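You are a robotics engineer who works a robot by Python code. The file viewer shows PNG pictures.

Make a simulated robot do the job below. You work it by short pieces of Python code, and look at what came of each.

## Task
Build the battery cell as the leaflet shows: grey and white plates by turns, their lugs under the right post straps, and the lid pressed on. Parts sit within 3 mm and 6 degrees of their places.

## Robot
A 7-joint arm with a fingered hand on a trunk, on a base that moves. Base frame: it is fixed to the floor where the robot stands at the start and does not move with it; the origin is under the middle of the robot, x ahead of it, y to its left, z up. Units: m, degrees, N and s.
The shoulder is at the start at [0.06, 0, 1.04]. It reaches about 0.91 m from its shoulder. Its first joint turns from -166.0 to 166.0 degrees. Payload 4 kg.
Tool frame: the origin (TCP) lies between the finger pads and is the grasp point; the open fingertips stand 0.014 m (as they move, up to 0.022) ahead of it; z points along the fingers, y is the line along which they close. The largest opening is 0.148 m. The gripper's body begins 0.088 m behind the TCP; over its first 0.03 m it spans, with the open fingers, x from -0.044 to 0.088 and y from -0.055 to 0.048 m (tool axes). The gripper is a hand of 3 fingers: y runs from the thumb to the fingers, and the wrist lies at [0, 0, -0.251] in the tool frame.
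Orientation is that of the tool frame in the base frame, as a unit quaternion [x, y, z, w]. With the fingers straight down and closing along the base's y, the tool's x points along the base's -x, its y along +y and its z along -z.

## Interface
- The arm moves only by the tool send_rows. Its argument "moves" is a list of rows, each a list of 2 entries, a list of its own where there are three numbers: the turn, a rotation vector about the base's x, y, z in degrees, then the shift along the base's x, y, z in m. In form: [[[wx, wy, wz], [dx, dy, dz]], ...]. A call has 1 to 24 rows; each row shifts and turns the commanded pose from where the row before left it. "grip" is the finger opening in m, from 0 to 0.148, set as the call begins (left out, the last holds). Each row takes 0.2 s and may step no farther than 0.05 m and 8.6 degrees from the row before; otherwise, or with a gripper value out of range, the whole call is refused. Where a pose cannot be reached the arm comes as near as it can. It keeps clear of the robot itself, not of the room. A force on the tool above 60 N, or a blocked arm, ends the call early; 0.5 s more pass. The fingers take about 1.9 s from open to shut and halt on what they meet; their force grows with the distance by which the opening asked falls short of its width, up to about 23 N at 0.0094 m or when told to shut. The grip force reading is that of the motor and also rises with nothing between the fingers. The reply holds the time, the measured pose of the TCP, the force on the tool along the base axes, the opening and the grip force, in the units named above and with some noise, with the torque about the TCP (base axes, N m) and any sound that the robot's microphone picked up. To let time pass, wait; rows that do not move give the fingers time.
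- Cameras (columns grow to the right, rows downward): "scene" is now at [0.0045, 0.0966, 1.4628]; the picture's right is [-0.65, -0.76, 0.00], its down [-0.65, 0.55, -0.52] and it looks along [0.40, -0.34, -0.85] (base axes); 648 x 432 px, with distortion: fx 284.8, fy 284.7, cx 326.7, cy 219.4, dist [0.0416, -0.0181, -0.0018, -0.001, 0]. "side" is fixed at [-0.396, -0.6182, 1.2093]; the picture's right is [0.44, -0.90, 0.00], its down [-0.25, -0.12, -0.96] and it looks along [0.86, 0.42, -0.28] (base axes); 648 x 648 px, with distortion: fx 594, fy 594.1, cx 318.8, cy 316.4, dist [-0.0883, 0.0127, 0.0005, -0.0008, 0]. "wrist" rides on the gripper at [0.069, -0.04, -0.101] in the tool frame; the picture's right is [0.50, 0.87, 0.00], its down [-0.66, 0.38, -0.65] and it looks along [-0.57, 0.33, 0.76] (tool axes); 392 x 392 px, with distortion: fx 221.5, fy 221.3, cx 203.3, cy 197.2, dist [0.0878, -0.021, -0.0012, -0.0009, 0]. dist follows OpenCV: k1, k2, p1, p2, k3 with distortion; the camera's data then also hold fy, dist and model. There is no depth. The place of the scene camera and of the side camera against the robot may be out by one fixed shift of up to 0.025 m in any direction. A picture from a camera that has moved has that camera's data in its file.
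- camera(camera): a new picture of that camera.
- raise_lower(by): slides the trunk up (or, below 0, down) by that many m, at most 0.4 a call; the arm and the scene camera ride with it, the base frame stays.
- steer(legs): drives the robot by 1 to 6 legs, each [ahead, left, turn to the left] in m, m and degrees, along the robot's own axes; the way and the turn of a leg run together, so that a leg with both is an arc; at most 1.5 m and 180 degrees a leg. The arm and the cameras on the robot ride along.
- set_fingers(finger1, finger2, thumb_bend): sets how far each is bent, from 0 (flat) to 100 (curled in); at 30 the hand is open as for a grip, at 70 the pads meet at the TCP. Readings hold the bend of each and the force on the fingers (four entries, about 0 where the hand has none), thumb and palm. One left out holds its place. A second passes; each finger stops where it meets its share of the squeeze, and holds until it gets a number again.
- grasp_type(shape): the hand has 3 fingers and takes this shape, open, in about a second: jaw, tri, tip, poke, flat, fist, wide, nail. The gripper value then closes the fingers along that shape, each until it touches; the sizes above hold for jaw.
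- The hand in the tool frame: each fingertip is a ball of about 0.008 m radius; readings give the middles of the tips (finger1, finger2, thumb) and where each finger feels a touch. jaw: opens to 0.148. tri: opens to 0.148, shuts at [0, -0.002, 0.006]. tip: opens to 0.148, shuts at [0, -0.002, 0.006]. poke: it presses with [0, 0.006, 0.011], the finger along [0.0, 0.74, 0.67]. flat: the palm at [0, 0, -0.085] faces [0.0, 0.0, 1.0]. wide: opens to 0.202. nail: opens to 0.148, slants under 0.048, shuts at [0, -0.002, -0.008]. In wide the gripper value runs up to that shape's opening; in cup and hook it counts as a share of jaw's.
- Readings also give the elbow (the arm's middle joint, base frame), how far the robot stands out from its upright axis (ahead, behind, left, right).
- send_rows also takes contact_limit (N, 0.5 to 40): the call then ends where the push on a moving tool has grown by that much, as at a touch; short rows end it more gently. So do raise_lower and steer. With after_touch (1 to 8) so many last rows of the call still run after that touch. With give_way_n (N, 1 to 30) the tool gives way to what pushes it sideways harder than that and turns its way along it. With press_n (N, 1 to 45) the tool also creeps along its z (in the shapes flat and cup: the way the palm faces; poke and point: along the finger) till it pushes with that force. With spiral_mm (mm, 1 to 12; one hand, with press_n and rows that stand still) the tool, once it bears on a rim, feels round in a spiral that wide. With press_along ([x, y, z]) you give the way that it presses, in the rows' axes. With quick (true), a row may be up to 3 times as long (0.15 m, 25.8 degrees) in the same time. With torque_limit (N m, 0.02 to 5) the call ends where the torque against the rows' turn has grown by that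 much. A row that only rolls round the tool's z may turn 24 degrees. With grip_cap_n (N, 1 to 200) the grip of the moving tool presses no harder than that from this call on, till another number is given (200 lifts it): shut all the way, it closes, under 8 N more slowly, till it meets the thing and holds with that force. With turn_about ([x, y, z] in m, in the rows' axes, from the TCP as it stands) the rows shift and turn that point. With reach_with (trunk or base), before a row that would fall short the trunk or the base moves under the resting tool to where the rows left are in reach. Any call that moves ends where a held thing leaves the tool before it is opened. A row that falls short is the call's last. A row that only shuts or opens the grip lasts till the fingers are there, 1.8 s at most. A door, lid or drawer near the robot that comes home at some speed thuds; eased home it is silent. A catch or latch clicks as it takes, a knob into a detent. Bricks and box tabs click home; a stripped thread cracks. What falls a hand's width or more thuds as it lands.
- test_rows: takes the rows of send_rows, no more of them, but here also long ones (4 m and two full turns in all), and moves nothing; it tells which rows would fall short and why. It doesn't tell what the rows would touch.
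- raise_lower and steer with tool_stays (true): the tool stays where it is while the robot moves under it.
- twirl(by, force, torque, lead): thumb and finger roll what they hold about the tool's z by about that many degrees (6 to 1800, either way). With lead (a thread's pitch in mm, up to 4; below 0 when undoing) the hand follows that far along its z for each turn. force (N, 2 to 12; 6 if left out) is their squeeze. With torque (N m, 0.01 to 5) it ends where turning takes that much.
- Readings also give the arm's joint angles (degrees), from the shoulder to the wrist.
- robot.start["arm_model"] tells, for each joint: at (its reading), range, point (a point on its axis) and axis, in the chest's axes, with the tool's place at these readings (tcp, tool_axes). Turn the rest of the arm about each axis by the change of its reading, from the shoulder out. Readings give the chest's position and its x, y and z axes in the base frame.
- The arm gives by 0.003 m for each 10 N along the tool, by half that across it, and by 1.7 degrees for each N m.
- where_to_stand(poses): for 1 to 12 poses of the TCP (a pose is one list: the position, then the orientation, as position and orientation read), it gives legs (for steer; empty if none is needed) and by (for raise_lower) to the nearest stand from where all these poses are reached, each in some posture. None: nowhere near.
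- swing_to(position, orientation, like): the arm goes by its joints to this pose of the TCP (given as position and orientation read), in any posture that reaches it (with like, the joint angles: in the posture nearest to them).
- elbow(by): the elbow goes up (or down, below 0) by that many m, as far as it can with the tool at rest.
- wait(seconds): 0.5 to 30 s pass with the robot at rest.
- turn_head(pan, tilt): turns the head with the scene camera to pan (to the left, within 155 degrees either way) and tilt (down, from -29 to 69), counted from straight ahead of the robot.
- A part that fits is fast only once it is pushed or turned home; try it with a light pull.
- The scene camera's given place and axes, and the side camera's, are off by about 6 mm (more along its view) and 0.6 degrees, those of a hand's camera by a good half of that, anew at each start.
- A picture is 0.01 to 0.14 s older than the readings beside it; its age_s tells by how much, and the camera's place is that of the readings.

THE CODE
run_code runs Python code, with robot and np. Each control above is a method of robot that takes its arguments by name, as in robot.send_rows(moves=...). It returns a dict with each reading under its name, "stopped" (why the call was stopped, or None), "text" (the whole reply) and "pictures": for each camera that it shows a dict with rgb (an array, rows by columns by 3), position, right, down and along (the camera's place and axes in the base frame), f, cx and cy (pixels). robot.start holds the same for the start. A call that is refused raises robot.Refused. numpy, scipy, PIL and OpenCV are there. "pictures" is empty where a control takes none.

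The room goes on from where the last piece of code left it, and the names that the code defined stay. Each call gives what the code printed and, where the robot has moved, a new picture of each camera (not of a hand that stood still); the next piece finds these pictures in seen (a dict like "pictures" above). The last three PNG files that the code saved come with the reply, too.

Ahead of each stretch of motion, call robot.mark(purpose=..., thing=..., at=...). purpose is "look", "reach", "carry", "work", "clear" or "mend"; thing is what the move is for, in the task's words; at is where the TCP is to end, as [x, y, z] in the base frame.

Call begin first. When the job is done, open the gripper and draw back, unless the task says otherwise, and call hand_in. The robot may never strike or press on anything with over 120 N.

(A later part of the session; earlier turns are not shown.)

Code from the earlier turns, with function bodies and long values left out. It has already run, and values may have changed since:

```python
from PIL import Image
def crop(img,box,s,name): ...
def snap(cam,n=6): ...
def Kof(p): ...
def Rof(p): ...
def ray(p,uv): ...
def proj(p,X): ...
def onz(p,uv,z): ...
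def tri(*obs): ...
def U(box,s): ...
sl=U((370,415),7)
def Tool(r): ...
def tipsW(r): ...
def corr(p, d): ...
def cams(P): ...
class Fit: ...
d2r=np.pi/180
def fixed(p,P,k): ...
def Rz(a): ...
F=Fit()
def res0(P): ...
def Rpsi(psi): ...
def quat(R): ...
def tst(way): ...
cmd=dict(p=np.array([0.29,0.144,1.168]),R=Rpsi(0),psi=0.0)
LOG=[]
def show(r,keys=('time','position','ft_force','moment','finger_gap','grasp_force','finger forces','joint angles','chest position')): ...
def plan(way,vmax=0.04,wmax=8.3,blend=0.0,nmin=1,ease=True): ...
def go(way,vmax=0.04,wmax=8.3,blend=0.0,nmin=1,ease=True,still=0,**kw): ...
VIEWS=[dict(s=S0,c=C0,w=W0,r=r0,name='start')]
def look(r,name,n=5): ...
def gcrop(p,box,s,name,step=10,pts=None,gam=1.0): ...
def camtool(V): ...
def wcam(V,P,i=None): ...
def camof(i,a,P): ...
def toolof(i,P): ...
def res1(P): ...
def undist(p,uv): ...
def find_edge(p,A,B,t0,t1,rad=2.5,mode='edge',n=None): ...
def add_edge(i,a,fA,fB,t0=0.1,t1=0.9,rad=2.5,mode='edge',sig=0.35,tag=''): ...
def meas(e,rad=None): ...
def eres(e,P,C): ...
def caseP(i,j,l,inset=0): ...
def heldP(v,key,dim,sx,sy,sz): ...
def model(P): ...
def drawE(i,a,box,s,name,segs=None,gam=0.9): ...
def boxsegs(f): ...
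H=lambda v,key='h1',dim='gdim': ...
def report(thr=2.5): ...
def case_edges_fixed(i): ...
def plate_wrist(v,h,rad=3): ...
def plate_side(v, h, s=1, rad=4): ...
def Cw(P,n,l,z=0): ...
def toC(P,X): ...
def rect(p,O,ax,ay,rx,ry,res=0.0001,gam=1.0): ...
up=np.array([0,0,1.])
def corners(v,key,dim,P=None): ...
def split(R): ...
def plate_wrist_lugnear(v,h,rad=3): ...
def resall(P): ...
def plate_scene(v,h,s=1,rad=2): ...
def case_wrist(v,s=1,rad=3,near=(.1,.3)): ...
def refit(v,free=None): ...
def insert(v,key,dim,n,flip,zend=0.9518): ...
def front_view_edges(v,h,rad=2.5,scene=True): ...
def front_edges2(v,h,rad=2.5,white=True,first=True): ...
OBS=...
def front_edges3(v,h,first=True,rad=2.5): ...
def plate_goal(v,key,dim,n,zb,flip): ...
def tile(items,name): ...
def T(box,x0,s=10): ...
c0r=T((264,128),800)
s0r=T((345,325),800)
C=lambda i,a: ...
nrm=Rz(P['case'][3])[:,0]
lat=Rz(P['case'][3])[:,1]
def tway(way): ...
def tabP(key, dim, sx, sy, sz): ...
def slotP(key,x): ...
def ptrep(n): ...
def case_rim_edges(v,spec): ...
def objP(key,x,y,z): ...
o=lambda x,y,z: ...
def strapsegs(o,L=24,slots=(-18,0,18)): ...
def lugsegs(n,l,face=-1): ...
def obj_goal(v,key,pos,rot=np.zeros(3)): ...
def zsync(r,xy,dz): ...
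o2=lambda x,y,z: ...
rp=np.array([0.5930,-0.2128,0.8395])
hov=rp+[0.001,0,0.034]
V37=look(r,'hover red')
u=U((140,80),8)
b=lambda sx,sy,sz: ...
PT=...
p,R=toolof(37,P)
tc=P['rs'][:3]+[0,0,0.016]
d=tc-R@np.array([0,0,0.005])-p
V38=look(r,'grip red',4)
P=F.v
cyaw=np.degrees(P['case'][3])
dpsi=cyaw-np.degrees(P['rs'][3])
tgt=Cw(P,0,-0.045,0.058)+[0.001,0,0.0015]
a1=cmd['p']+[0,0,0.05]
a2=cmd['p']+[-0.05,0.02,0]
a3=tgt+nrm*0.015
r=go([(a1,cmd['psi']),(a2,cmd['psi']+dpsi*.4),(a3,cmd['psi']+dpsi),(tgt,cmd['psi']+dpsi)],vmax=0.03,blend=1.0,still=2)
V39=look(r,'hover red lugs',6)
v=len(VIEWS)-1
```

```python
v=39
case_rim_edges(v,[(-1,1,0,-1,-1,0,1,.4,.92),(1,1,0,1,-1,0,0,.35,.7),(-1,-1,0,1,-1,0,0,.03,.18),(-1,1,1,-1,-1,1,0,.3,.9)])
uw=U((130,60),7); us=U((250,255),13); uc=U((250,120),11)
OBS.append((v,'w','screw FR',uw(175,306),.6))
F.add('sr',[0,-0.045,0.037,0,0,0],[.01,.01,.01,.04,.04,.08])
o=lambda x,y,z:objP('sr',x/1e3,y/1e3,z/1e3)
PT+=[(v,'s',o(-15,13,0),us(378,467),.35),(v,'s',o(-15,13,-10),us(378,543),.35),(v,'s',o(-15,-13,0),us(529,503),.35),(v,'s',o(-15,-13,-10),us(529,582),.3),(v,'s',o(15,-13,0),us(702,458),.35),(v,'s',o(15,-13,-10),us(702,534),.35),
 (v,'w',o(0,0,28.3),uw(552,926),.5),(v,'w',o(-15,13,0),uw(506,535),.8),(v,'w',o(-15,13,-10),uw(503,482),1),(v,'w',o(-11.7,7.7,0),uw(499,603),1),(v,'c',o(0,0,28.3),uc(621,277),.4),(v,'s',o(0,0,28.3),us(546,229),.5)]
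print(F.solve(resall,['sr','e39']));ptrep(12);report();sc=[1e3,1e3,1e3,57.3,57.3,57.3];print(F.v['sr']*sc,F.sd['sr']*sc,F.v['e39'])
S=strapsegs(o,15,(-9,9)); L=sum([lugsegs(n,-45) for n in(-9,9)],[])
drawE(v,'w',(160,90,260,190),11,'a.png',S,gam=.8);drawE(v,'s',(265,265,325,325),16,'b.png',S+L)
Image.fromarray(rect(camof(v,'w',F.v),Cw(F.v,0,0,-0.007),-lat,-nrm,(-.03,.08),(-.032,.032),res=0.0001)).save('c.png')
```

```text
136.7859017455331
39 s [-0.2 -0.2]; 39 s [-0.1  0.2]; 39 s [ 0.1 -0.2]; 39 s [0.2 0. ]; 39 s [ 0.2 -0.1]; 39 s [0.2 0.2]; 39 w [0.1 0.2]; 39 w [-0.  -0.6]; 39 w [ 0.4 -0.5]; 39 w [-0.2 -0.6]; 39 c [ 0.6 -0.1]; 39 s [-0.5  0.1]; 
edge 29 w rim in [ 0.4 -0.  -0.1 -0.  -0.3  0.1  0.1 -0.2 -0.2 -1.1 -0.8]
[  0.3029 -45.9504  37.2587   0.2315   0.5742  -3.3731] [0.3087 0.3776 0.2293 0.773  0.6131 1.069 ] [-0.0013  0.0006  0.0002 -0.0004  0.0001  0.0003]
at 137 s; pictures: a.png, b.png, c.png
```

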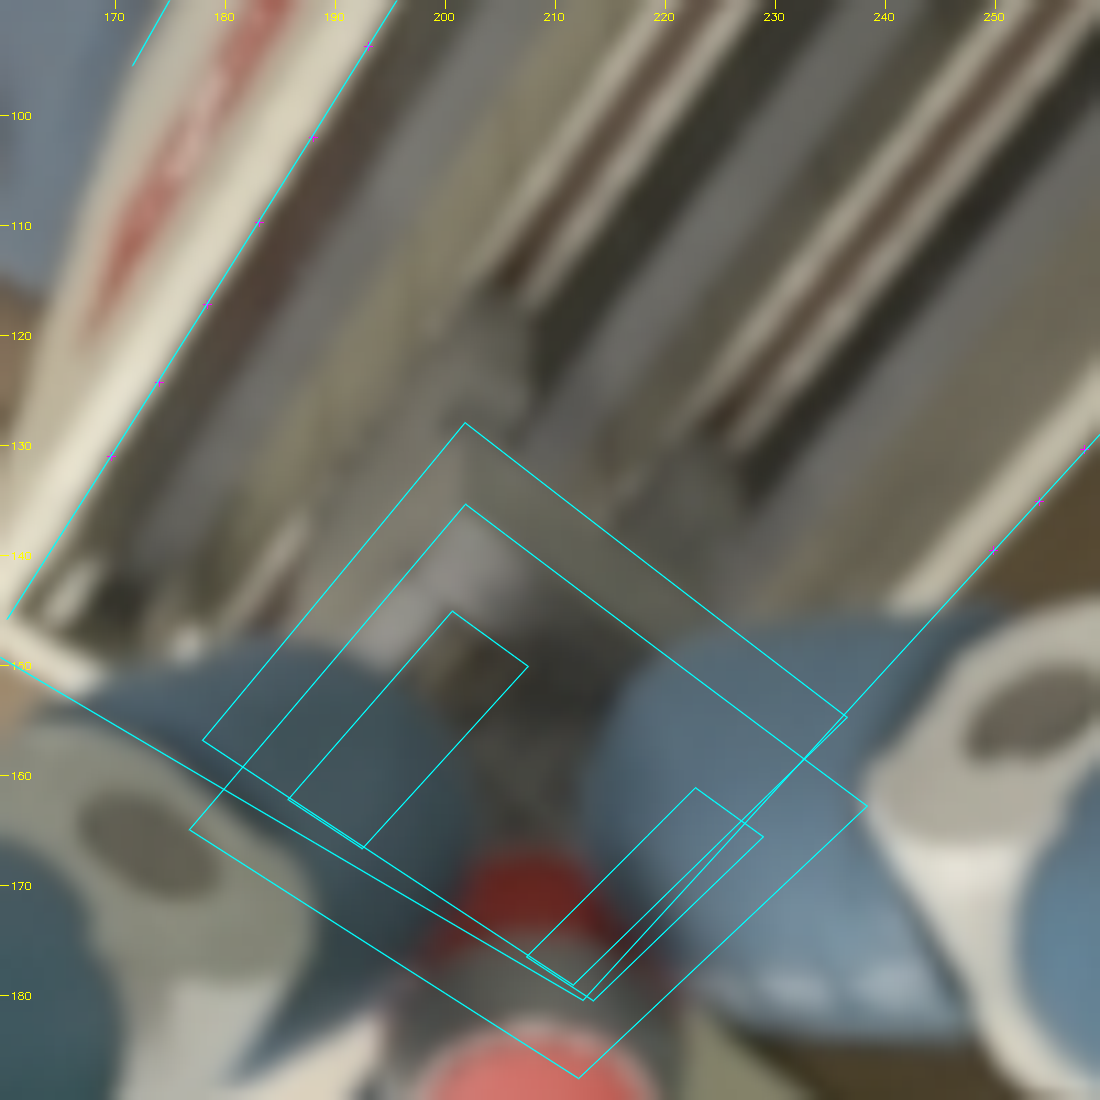

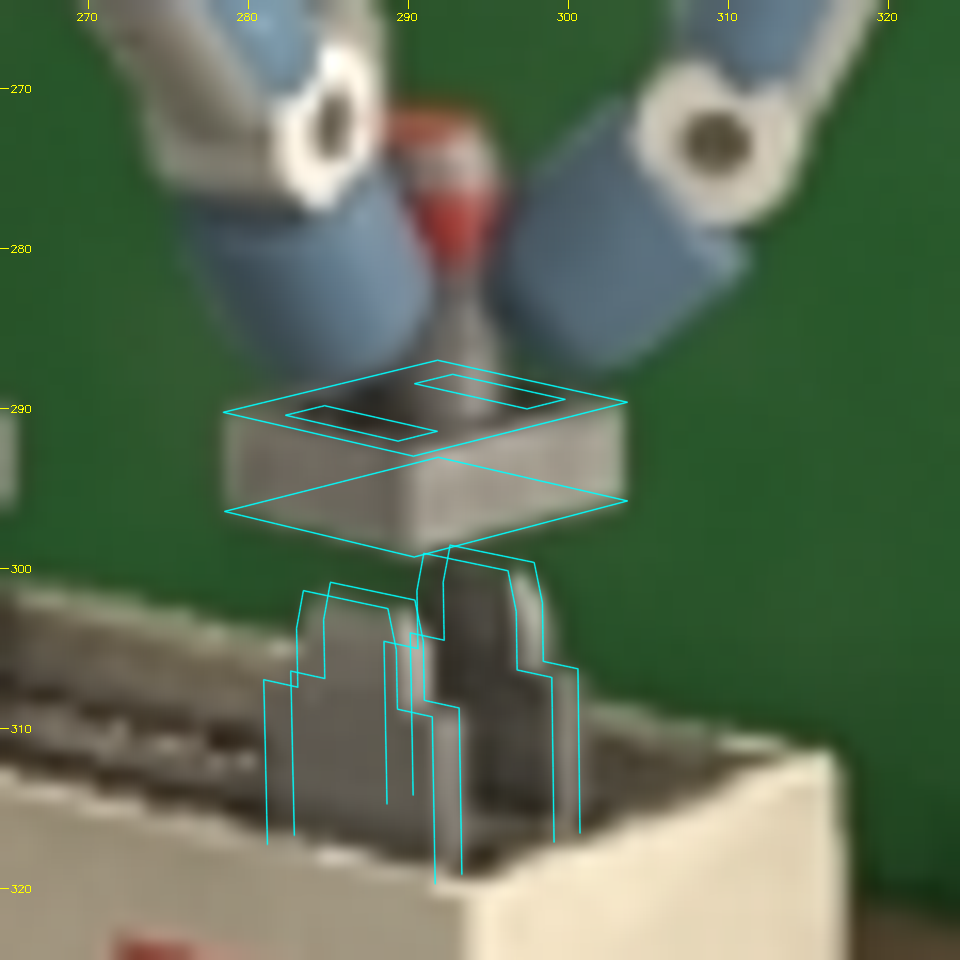

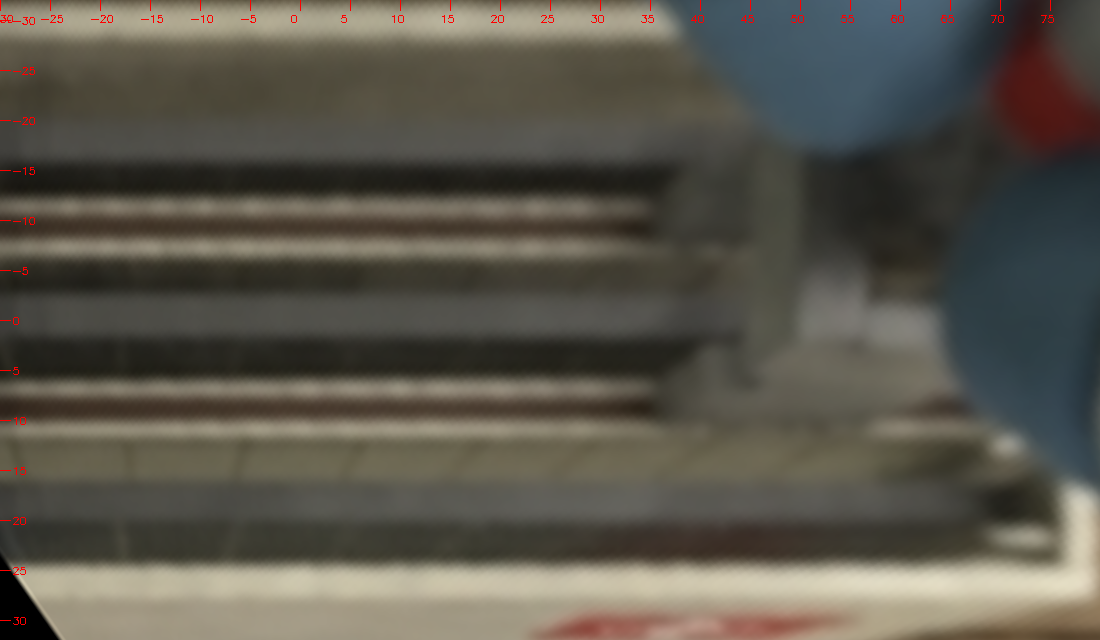

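```python
g=obj_goal(39,'sr',[0.0003,-0.0456,0.0325],rot=np.array([0,0,-0.7*d2r])); print(g)
e=g[0]-up*0.0158
robot.mark(purpose='carry',thing='red post strap',at=e.tolist())
rows1,end=plan([g],nmin=3);cmd.update(end)
rows2,end=plan([(e,g[1],g[2])],vmax=0.002,ease=False);cmd.update(end)
r=robot.send_rows(moves=rows1+rows2+[[[0,0,0],[0,0,0]]]*2,contact_limit=10); show(r); print(r.get('mean force')); zsync(r,e,0.0)
V40=look(r,'red on',5); v=len(VIEWS)-1
gcrop(V40['w'],(130,60,290,220),7,'a.png',gam=0.8)
F.add('sr2',[0,-0.0455,0.0195,0,0,0],[.01,.01,.01,.06,.06,.1]); o3=lambda x,y,z:objP('sr2',x/1e3,y/1e3,z/1e3)
drawE(v,'s',(230,265,325,330),11,'b.png',strapsegs(o3,15,(-9,9))+strapsegs(o2))
```

```text
(array([ 0.3964, -0.1611,  0.9911]), np.float64(-93.77439047067182), array([-0.3369, -0.5192, -0.    ]))
stopped: None | {'time': 139.3, 'position': [0.3952, -0.1618, 0.9768], 'ft_force': [0.2, -0.1, 3.9], 'moment': [-0.06, -0.01, -0.04], 'finger_gap': 0.0125, 'grasp_force': 22.9, 'finger forces': [20.4, 21.2, 0.1, 0.0, 20.3, 0.0], 'joint angles': [94.0, 39.3, 92.1, 115.4, -42.3, 71.8, 18.3], 'chest position': [-0.0005, -0.0002, 1.0394]} dR [-0.08  0.29  0.05] cmd [ 0.3964 -0.1611  0.9753] -93.77439047067182
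touch [[0.0064, 0.0049, 0.0051], [-0.0074, 0.0053, 0.0046], [-0.0001, -0.0072, 0.005]]
[-0.04, 0.18, 3.71]
at 139 s; pictures: scene, wrist, side, a.png, b.png
```

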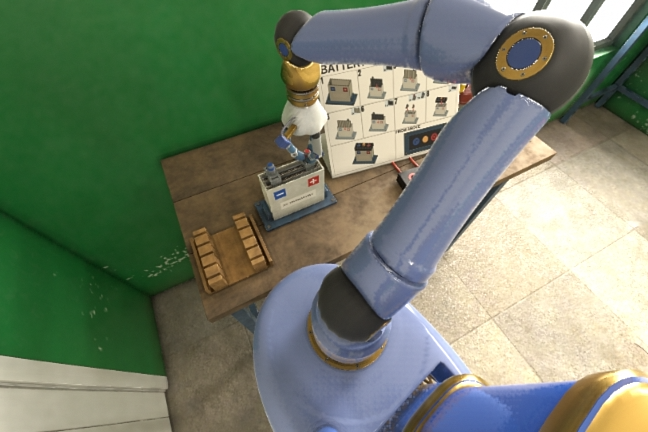

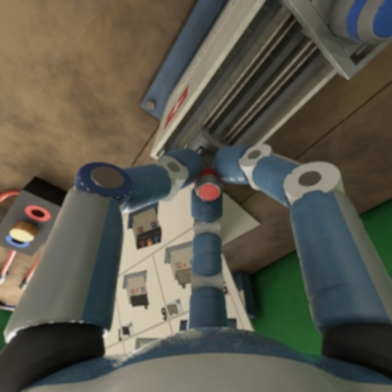

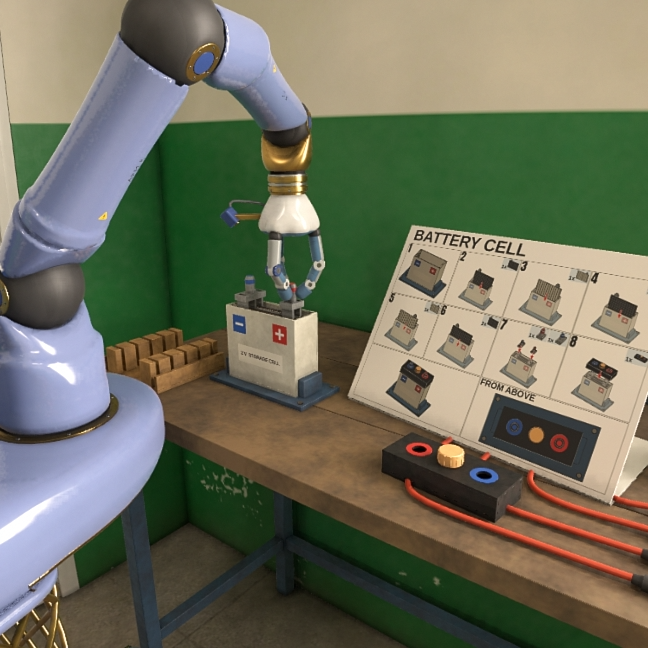

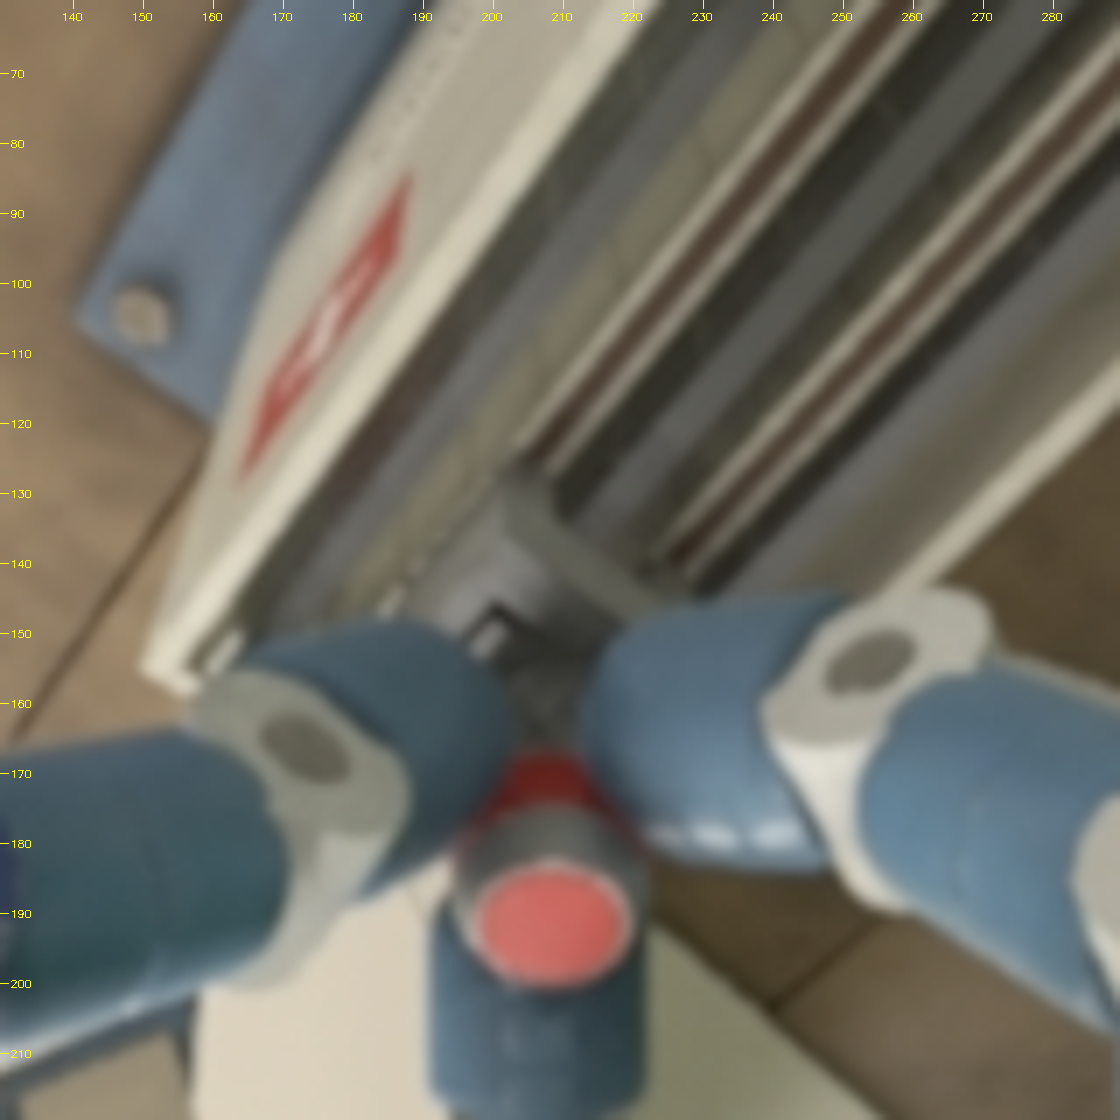

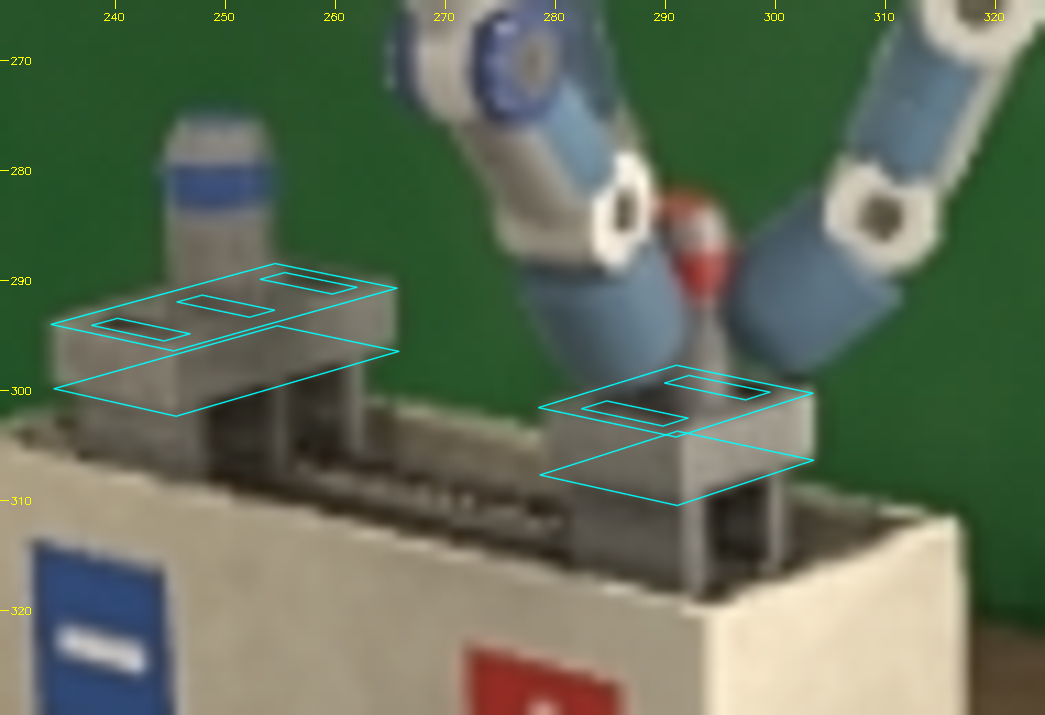

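```python
uc1=U((345,30),6)
F.add('lid',[0.27,-0.45,0.83,-0.2]); F.add('ldim',[0.064,0.158,0.03,0.013],[.01,.01,.01,.005]); F.add('lh',[0.045],0.002)
def lidP(sx,sy,sz):
    def f(P):
        q=P['lid'];a,b_,hh,ch=P['ldim']; return q[:3]+Rz(q[3])@np.array([sx*a/2,sy*b_/2,-hh*sz if sz>=0 else -sz*ch])
    return f
def holeP(s): return lambda P:P['lid'][:3]+Rz(P['lid'][3])@np.array([0,s*P['lh'][0],0.0005])
n0=len(PT)
PT+=[(0,'s',lidP(1,1,0),sl(296,119),.4),(0,'s',lidP(-1,1,0),sl(85,246),.4),(0,'s',lidP(-1,-1,0),sl(889,582),.4),(0,'s',lidP(1,-1,0),sl(1071,429),.4),
(0,'s',lidP(-1,1,1),sl(82,399),.4),(0,'s',lidP(-1,-1,1),sl(874,755),.4),(0,'s',lidP(1,-1,1),sl(1054,579),.5),(0,'s',holeP(1),sl(345,239),.3),(0,'s',holeP(-1),sl(799,421),.3),(0,'s',lidP(0,0,-1),sl(568,249),.4),
(1,'c',holeP(1),uc1(415,884),.3),(1,'c',holeP(-1),uc1(577,831),.3),(1,'c',lidP(0,0,-1),uc1(505,838),.4),(1,'c',lidP(-1,1,1),uc1(372,992),.5),(1,'c',lidP(-1,-1,0),uc1(672,852),.5),(1,'c',lidP(1,-1,0),uc1(612,770),.6)]
F.solve(resall,['lid','ldim','lh']);ptrep(len(PT)-n0)
print(F.v['lid'],np.degrees(F.v['lid'][3]),F.v['ldim'],F.v['lh'])
P=F.v;q=P['lid'];Rq=Rz(q[3])
im1=rect(camof(0,'s',P),q[:3],-Rq[:,1],-Rq[:,0],(-.1,.1),(-.045,.045),res=0.00018,gam=.7)
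im2=rect(camof(0,'s',P),q[:3]+[0,0,P['ldim'][3]],-Rq[:,1],-Rq[:,0],(-.1,.1),(-.045,.045),res=0.00018,gam=.7)
Image.fromarray(np.concatenate([im1,im2],0)).save('a.png')
print('leaflet bottom edge',[onz(camof(0,'s',P),uv,0.802) for uv in [(348,398),(450,437),(530,467),(612,502)]], 'top',tri((camof(4,'c',P),(463,35.5)),(camof(1,'c',P),(463,35.5)))[0] if 0 else '')
gcrop(VIEWS[40]['w'],(0,160,90,300),7,'b.png',gam=.6)
```

```text
0 s [-0.3  0.3]; 0 s [ 0.3 -0.5]; 0 s [0.2 0.2]; 0 s [ 0.3 -1.1]; 0 s [-0.  -0.4]; 0 s [-0.4 -0.2]; 0 s [-0.1  0.7]; 0 s [-0.  0.]; 0 s [-0.   0.2]; 0 s [0.2 0.1]; 1 c [0.1 0.1]; 1 c [-0.1  0. ]; 1 c [ 0.3 -0.2]; 1 c [-0.   0.4]; 1 c [0.1 1. ]; 1 c [-2.4 -0.2]; 
[ 0.2321 -0.4663  0.8326 -0.3038] -17.405709853853196 [0.0627 0.1565 0.031  0.0154] [0.045]
leaflet bottom edge [array([ 0.4094, -0.2559,  0.802 ]), array([ 0.3504, -0.4377,  0.802 ]), array([ 0.3142, -0.5514,  0.802 ]), array([ 0.2729, -0.6504,  0.802 ])] top
at 139 s; pictures: a.png, b.png
```

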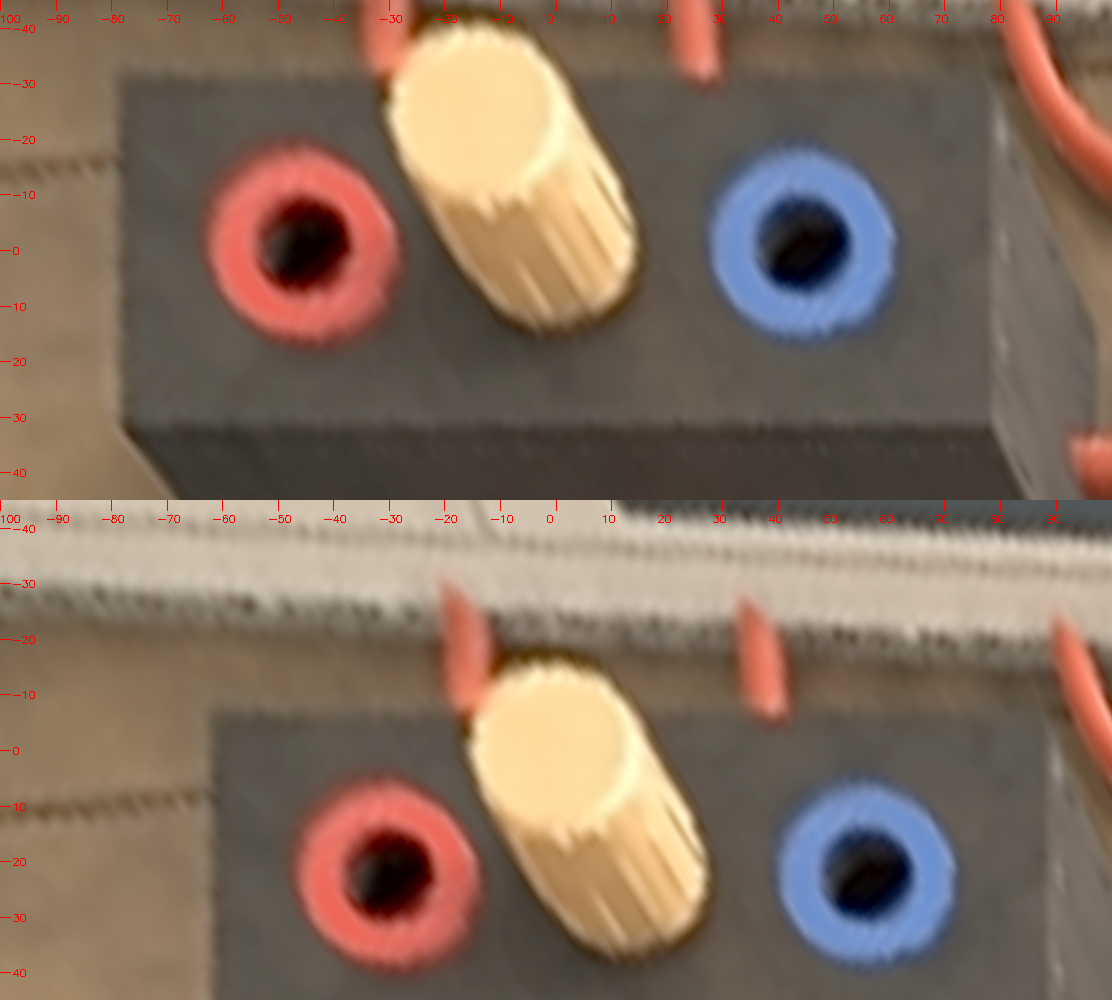

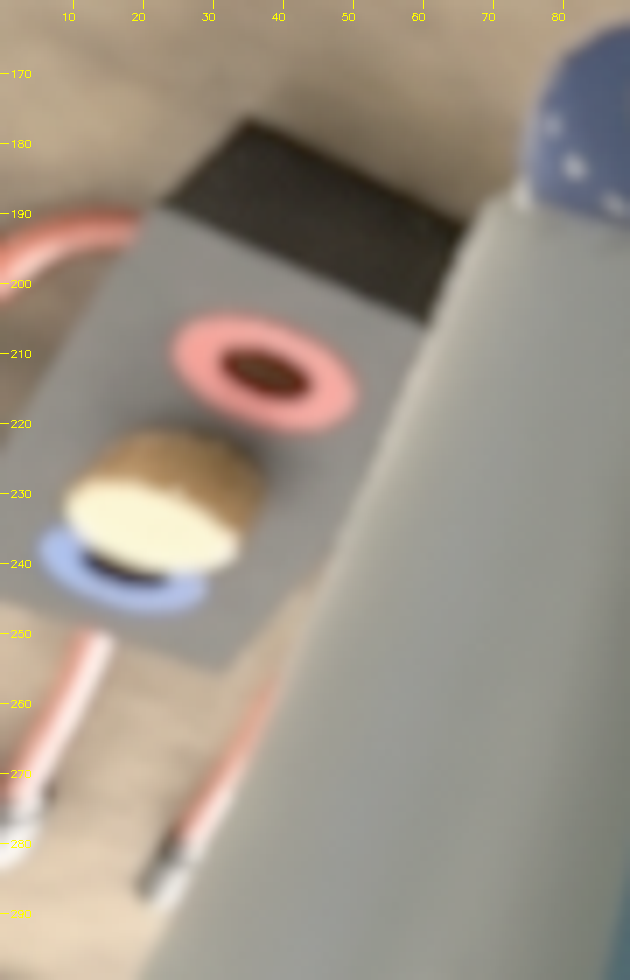

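```python
P=F.v; lyaw=np.degrees(P['lid'][3]); psiL=lyaw-30
capt=P['lid'][:3]+[0,0,P['ldim'][3]]
hov=capt+[0.001,0,0.04]
print(tway([(cmd['p']+[0,0,.05],cmd['psi']),(hov,psiL),(capt,psiL),(capt+[0,0,.2],psiL),(Cw(P,0,0,.12),psiL-174.6),(Cw(P,0,0,.03),psiL-174.6)]))
robot.mark(purpose='clear',thing='red post strap',at=(cmd['p']+[0,0,.05]).tolist())
r=go([(cmd['p']+up*0.0015,cmd['psi'],cmd['tilt'])],nmin=2,still=1,grip=0.054)
V41=look(r,'red released',4)
gcrop(V41['w'],(130,60,290,220),6,'a.png',gam=0.8)
robot.mark(purpose='reach',thing='lid',at=capt.tolist())
r=go([(cmd['p']+[0,0,.05],cmd['psi']),(np.r_[hov[:2]+[0.02,0.05],0.99],psiL-4),(hov+[0,0,.04],psiL),(hov,psiL)],vmax=0.032,blend=1.0,still=2)
print(r['elbow'])
V42=look(r,'hover lid',6); v=len(VIEWS)-1; print(v); F.add('e%d'%v,np.zeros(6),[.0008]*3+[.1*d2r]*3)
gcrop(V42['w'],(60,50,350,240),4,'b.png',gam=0.7,pts=proj(camof(v,'w',F.v),[lidP(i,j,0)(P) for i in(-1,1) for j in(-1,1)]+[capt,holeP(1)(P),holeP(-1)(P)]))
drawE(v,'s',(220,265,325,330),10,'c.png',strapsegs(o3,15,(-9,9))+strapsegs(o2))
```

```text
every row is in reach
fingertips at the last pose, as now bent (base frame): [[0.408, -0.13, 0.96], [0.39, -0.115, 0.96], [0.411, -0.11, 0.96]]
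stopped: None | {'time': 141.9, 'position': [0.3953, -0.162, 0.9768], 'ft_force': [0.4, 0.0, -0.6], 'moment': [0.0, 0.01, 0.03], 'finger_gap': 0.0554, 'grasp_force': 0.0, 'finger forces': [0.0, 0.0, 0.0, 0.0, 0.1, 0.1], 'joint angles': [93.9, 39.3, 92.1, 115.3, -42.2, 71.8, 18.2], 'chest position': [-0.0003, -0.0003, 1.0393]} dR [0.01 0.37 0.05] cmd [ 0.3964 -0.1611  0.9768] -93.77439047067182
stopped: None | {'time': 145.6, 'position': [0.2324, -0.4672, 0.8858], 'ft_force': [0.4, 0.3, 0.7], 'moment': [0.0, 0.02, 0.05], 'finger_gap': 0.0554, 'grasp_force': 0.0, 'finger forces': [0.1, 0.0, 0.0, 0.0, 0.0, 0.0], 'joint angles': [116.3, 70.9, 86.8, 93.1, -71.1, 85.8, -66.7], 'chest position': [-0.0001, 0.0, 1.041]} dR [-0.15 -0.06 -0.39] cmd [ 0.2331 -0.4663  0.8879] -47.405709853853196
[-0.0476, -0.3006, 1.1524]
42
at 146 s; pictures: scene, wrist, side, a.png, b.png, c.png
```

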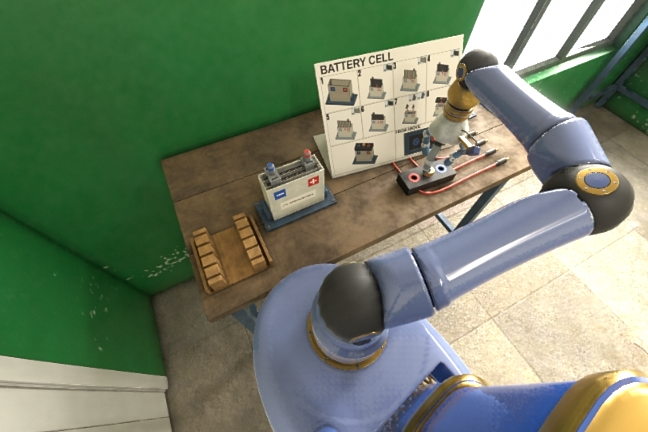

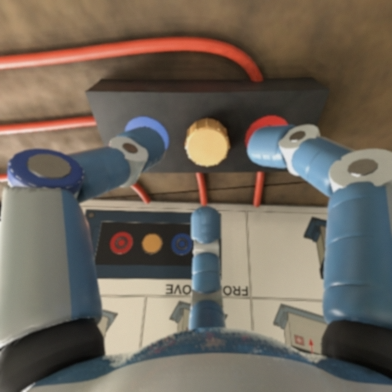

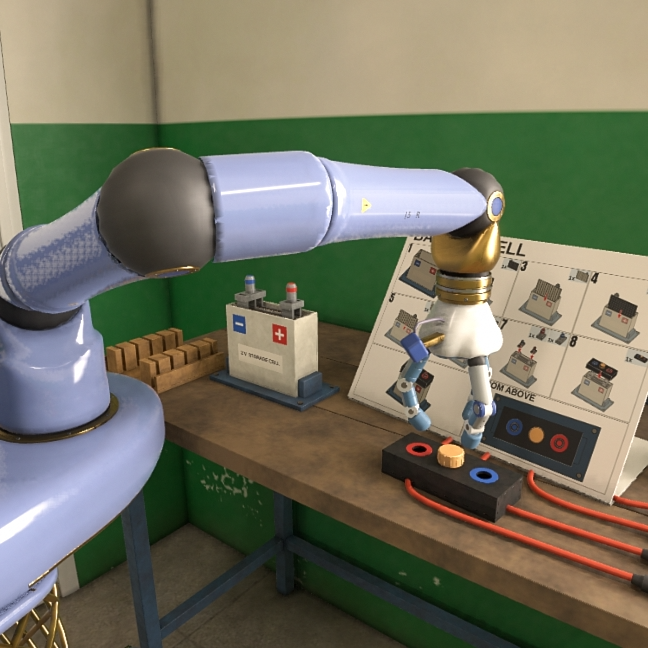

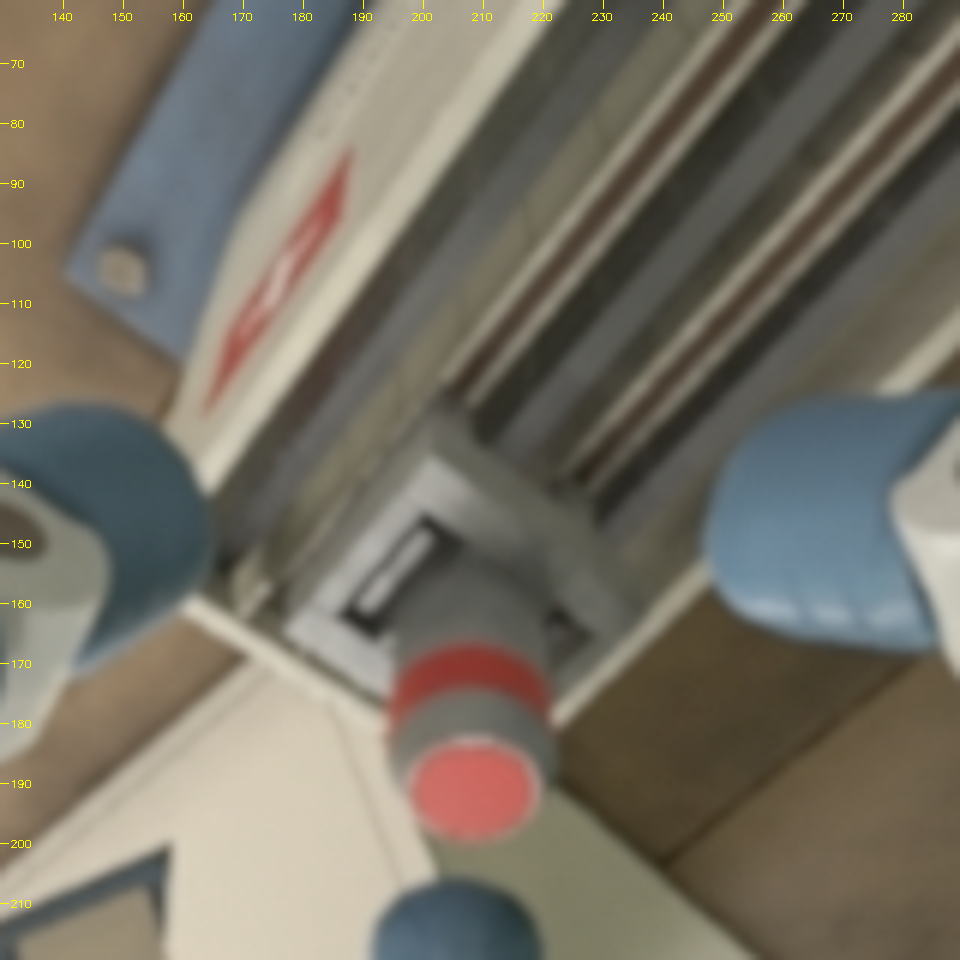

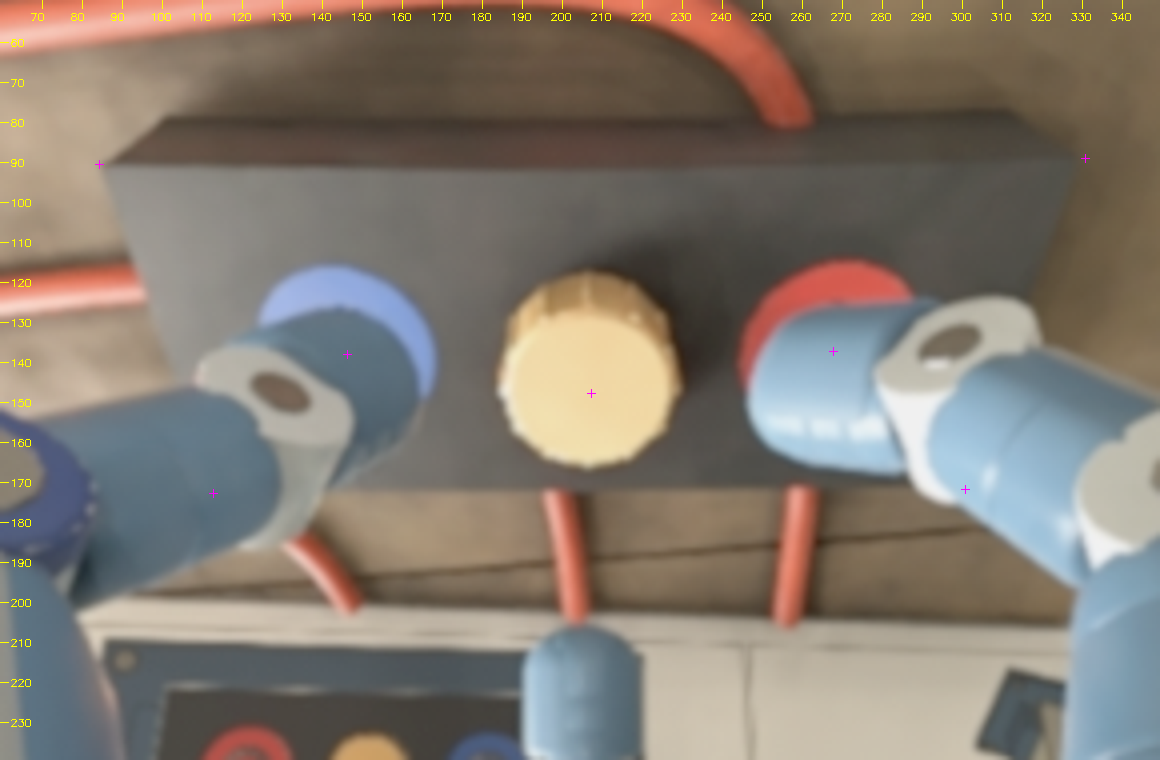

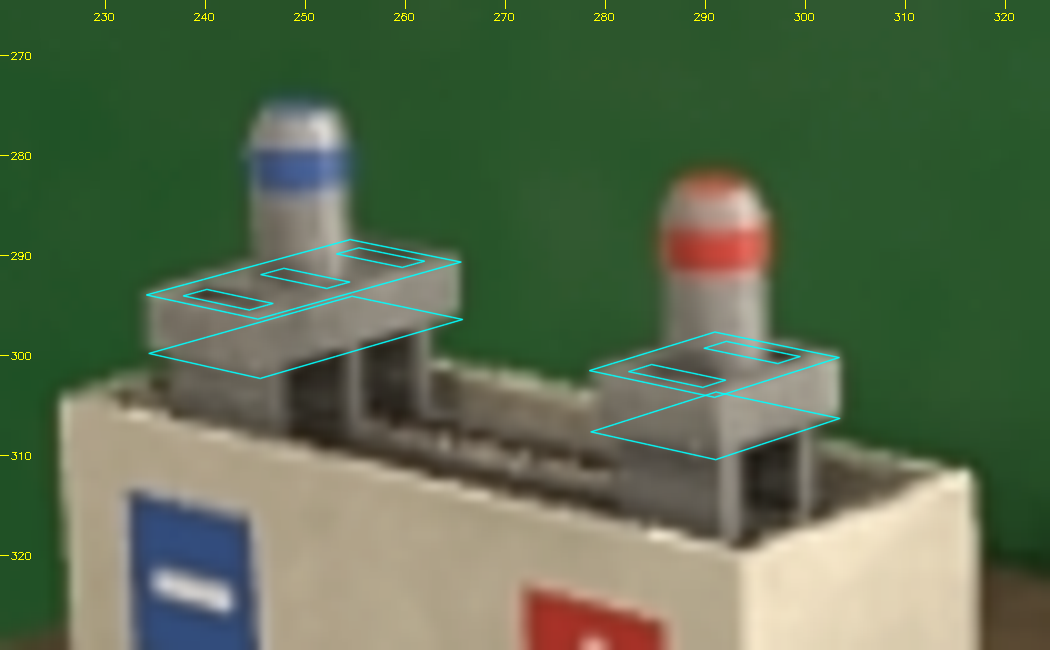

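```python
seenop={}
for rr in LOG:
    if rr['grasp_force']<1: seenop.setdefault(round(rr['finger_gap'],3),[]).append(np.array(rr['fingertips']))
for k_,a in sorted(seenop.items()):
    a=np.array(a); print(k_,len(a),'r',np.hypot(a[...,0],a[...,1]).mean().round(4),'z',a[...,2].mean().round(4))
v=42; u=U((60,50),4)
PT[:]=[t for t in PT if not(t[0]==1 and t[1]=='c' and t[4]==.6)]
PT+=[(v,'w',lidP(0,0,-1),u(588,389),.5)]
add_edge(v,'w',lidP(-1,1,0),lidP(-1,-1,0),.1,.9,rad=3,tag='front top');add_edge(v,'w',lidP(-1,1,1),lidP(-1,-1,1),.3,.95,rad=3,tag='front bot')
add_edge(v,'w',lidP(1,1,0),lidP(1,-1,0),.15,.7,rad=3,tag='rear top');add_edge(v,'w',lidP(-1,1,0),lidP(1,1,0),.05,.35,rad=3.5,tag='left top');add_edge(v,'w',lidP(-1,-1,0),lidP(1,-1,0),.05,.5,rad=3.5,tag='right top')
refit(v,['lid','ldim','lh','e42']);P=F.v
print(P['lid'],np.degrees(P['lid'][3]),P['ldim'],P['e42']);p,R=toolof(42,P);print(R.T@(lidP(0,0,0)(P)-p))
drawE(v,'w',(60,50,350,240),4,'a.png',gam=.7)
```

```text
0.013 1 r 0.0147 z 0.0057
0.014 1 r 0.014 z 0.0055
0.015 1 r 0.0137 z 0.0051
0.02 3 r 0.0172 z 0.0053
0.021 2 r 0.018 z 0.0059
0.022 2 r 0.0188 z 0.0059
0.023 3 r 0.0188 z 0.0059
0.024 2 r 0.0198 z 0.0056
0.034 2 r 0.0254 z 0.0062
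0.036 3 r 0.0252 z 0.0056
0.055 2 r 0.0347 z 0.0053
cost 147.52580660473495 147.47086106730978
edge 29 w rim in [ 0.4 -0.  -0.1 -0.  -0.3  0.1  0.1 -0.2 -0.2 -1.1 -0.8]
[ 0.2323 -0.4662  0.8325 -0.3029] -17.35566527490601 [0.0626 0.1564 0.0311 0.015 ] [0.0002 0.0003 0.0004 0.     0.     0.0001]
[0.0008 0.0002 0.0537]
at 146 s; pictures: a.png
```

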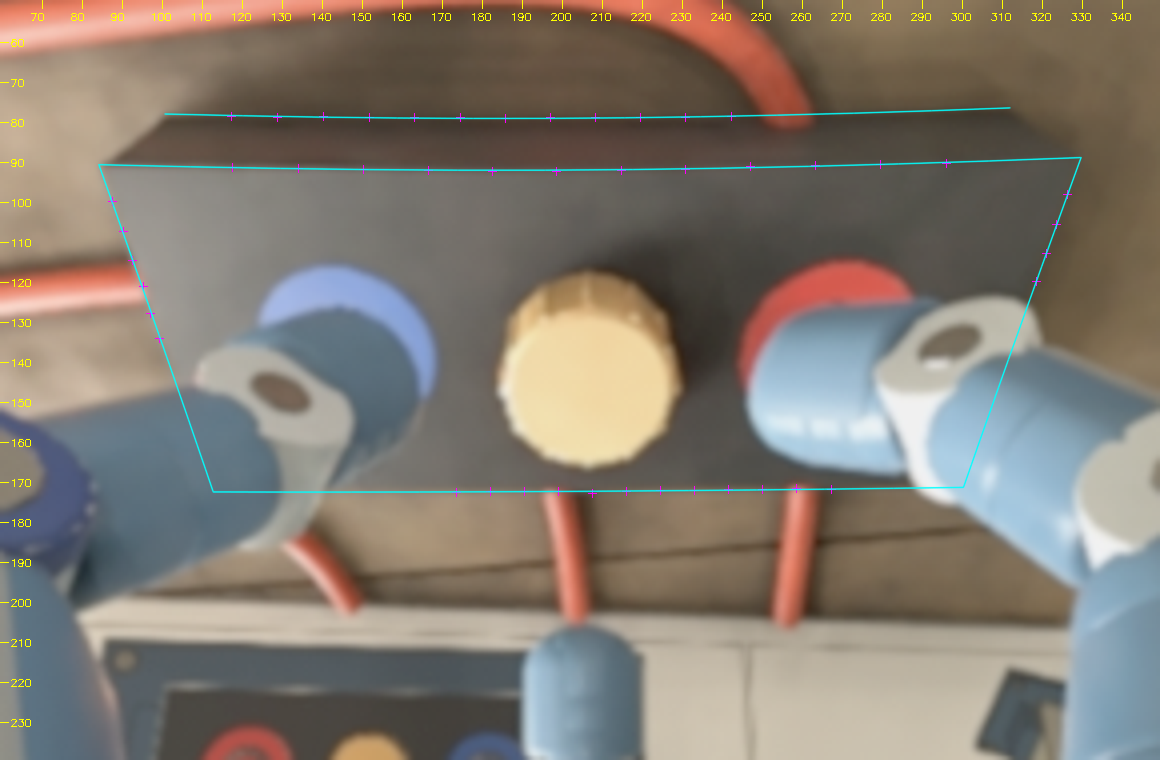

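```python
d=lidP(0,0,0)(P)-R@np.array([0,0,0.0156])-p; print(d)
tgt=cmd['p']+d
r=go([(tgt,cmd['psi'])],vmax=0.012,contact_limit=5,grip=0.044)
zsync(r,tgt,0.0015)
r=robot.send_rows(moves=[[[0,0,0],[0,0,0]]]*3,grip=0.0); show(r); print(r['fingertips'],r.get('mean force'))
V43=look(r,'grip lid',4); v=len(VIEWS)-1; F.add('e%d'%v,np.zeros(6),[.0008]*3+[.1*d2r]*3)
drawE(v,'w',(30,60,380,260),3.3,'a.png',boxsegs(lidP),gam=.7)
gcrop(V43['s'],(370,380,540,530),6,'b.png',gam=.7)
```

```text
[-0.0004  0.0007 -0.0381]
stopped: None | {'time': 147.5, 'position': [0.2296, -0.4644, 0.8496], 'ft_force': [0.2, 0.2, -1.2], 'moment': [0.01, 0.03, -0.01], 'finger_gap': 0.0439, 'grasp_force': 0.1, 'finger forces': [0.0, 0.1, 0.1, 0.0, 0.1, 0.0], 'joint angles': [116.6, 73.7, 83.9, 95.4, -74.3, 82.5, -65.3], 'chest position': [-0.0002, 0.0, 1.0415]} dR [-0.2  -0.16 -0.39] cmd [ 0.2328 -0.4656  0.8498] -47.405709853853196
stopped: None | {'time': 148.8, 'position': [0.2296, -0.4645, 0.8491], 'ft_force': [0.6, 0.2, 0.2], 'moment': [-0.01, -0.01, 0.01], 'finger_gap': 0.0259, 'grasp_force': 15.7, 'finger forces': [12.9, 14.1, 0.1, 0.0, 14.0, 0.0], 'joint angles': [116.6, 73.8, 83.9, 95.4, -74.3, 82.5, -65.3], 'chest position': [-0.0001, 0.0, 1.0415]} dR [-0.3  -0.12 -0.39] cmd [ 0.2328 -0.4656  0.8498] -47.405709853853196
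touch [[0.0117, 0.0067, 0.0041], [-0.0132, 0.0069, 0.0059], [0.0001, -0.0162, 0.0049]]
[[0.017, 0.0086, 0.0052], [-0.0161, 0.0099, 0.0051], [-0.0002, -0.0204, 0.0049]] [-0.08, 0.16, 0.69]
at 149 s; pictures: scene, wrist, side, a.png, b.png
```

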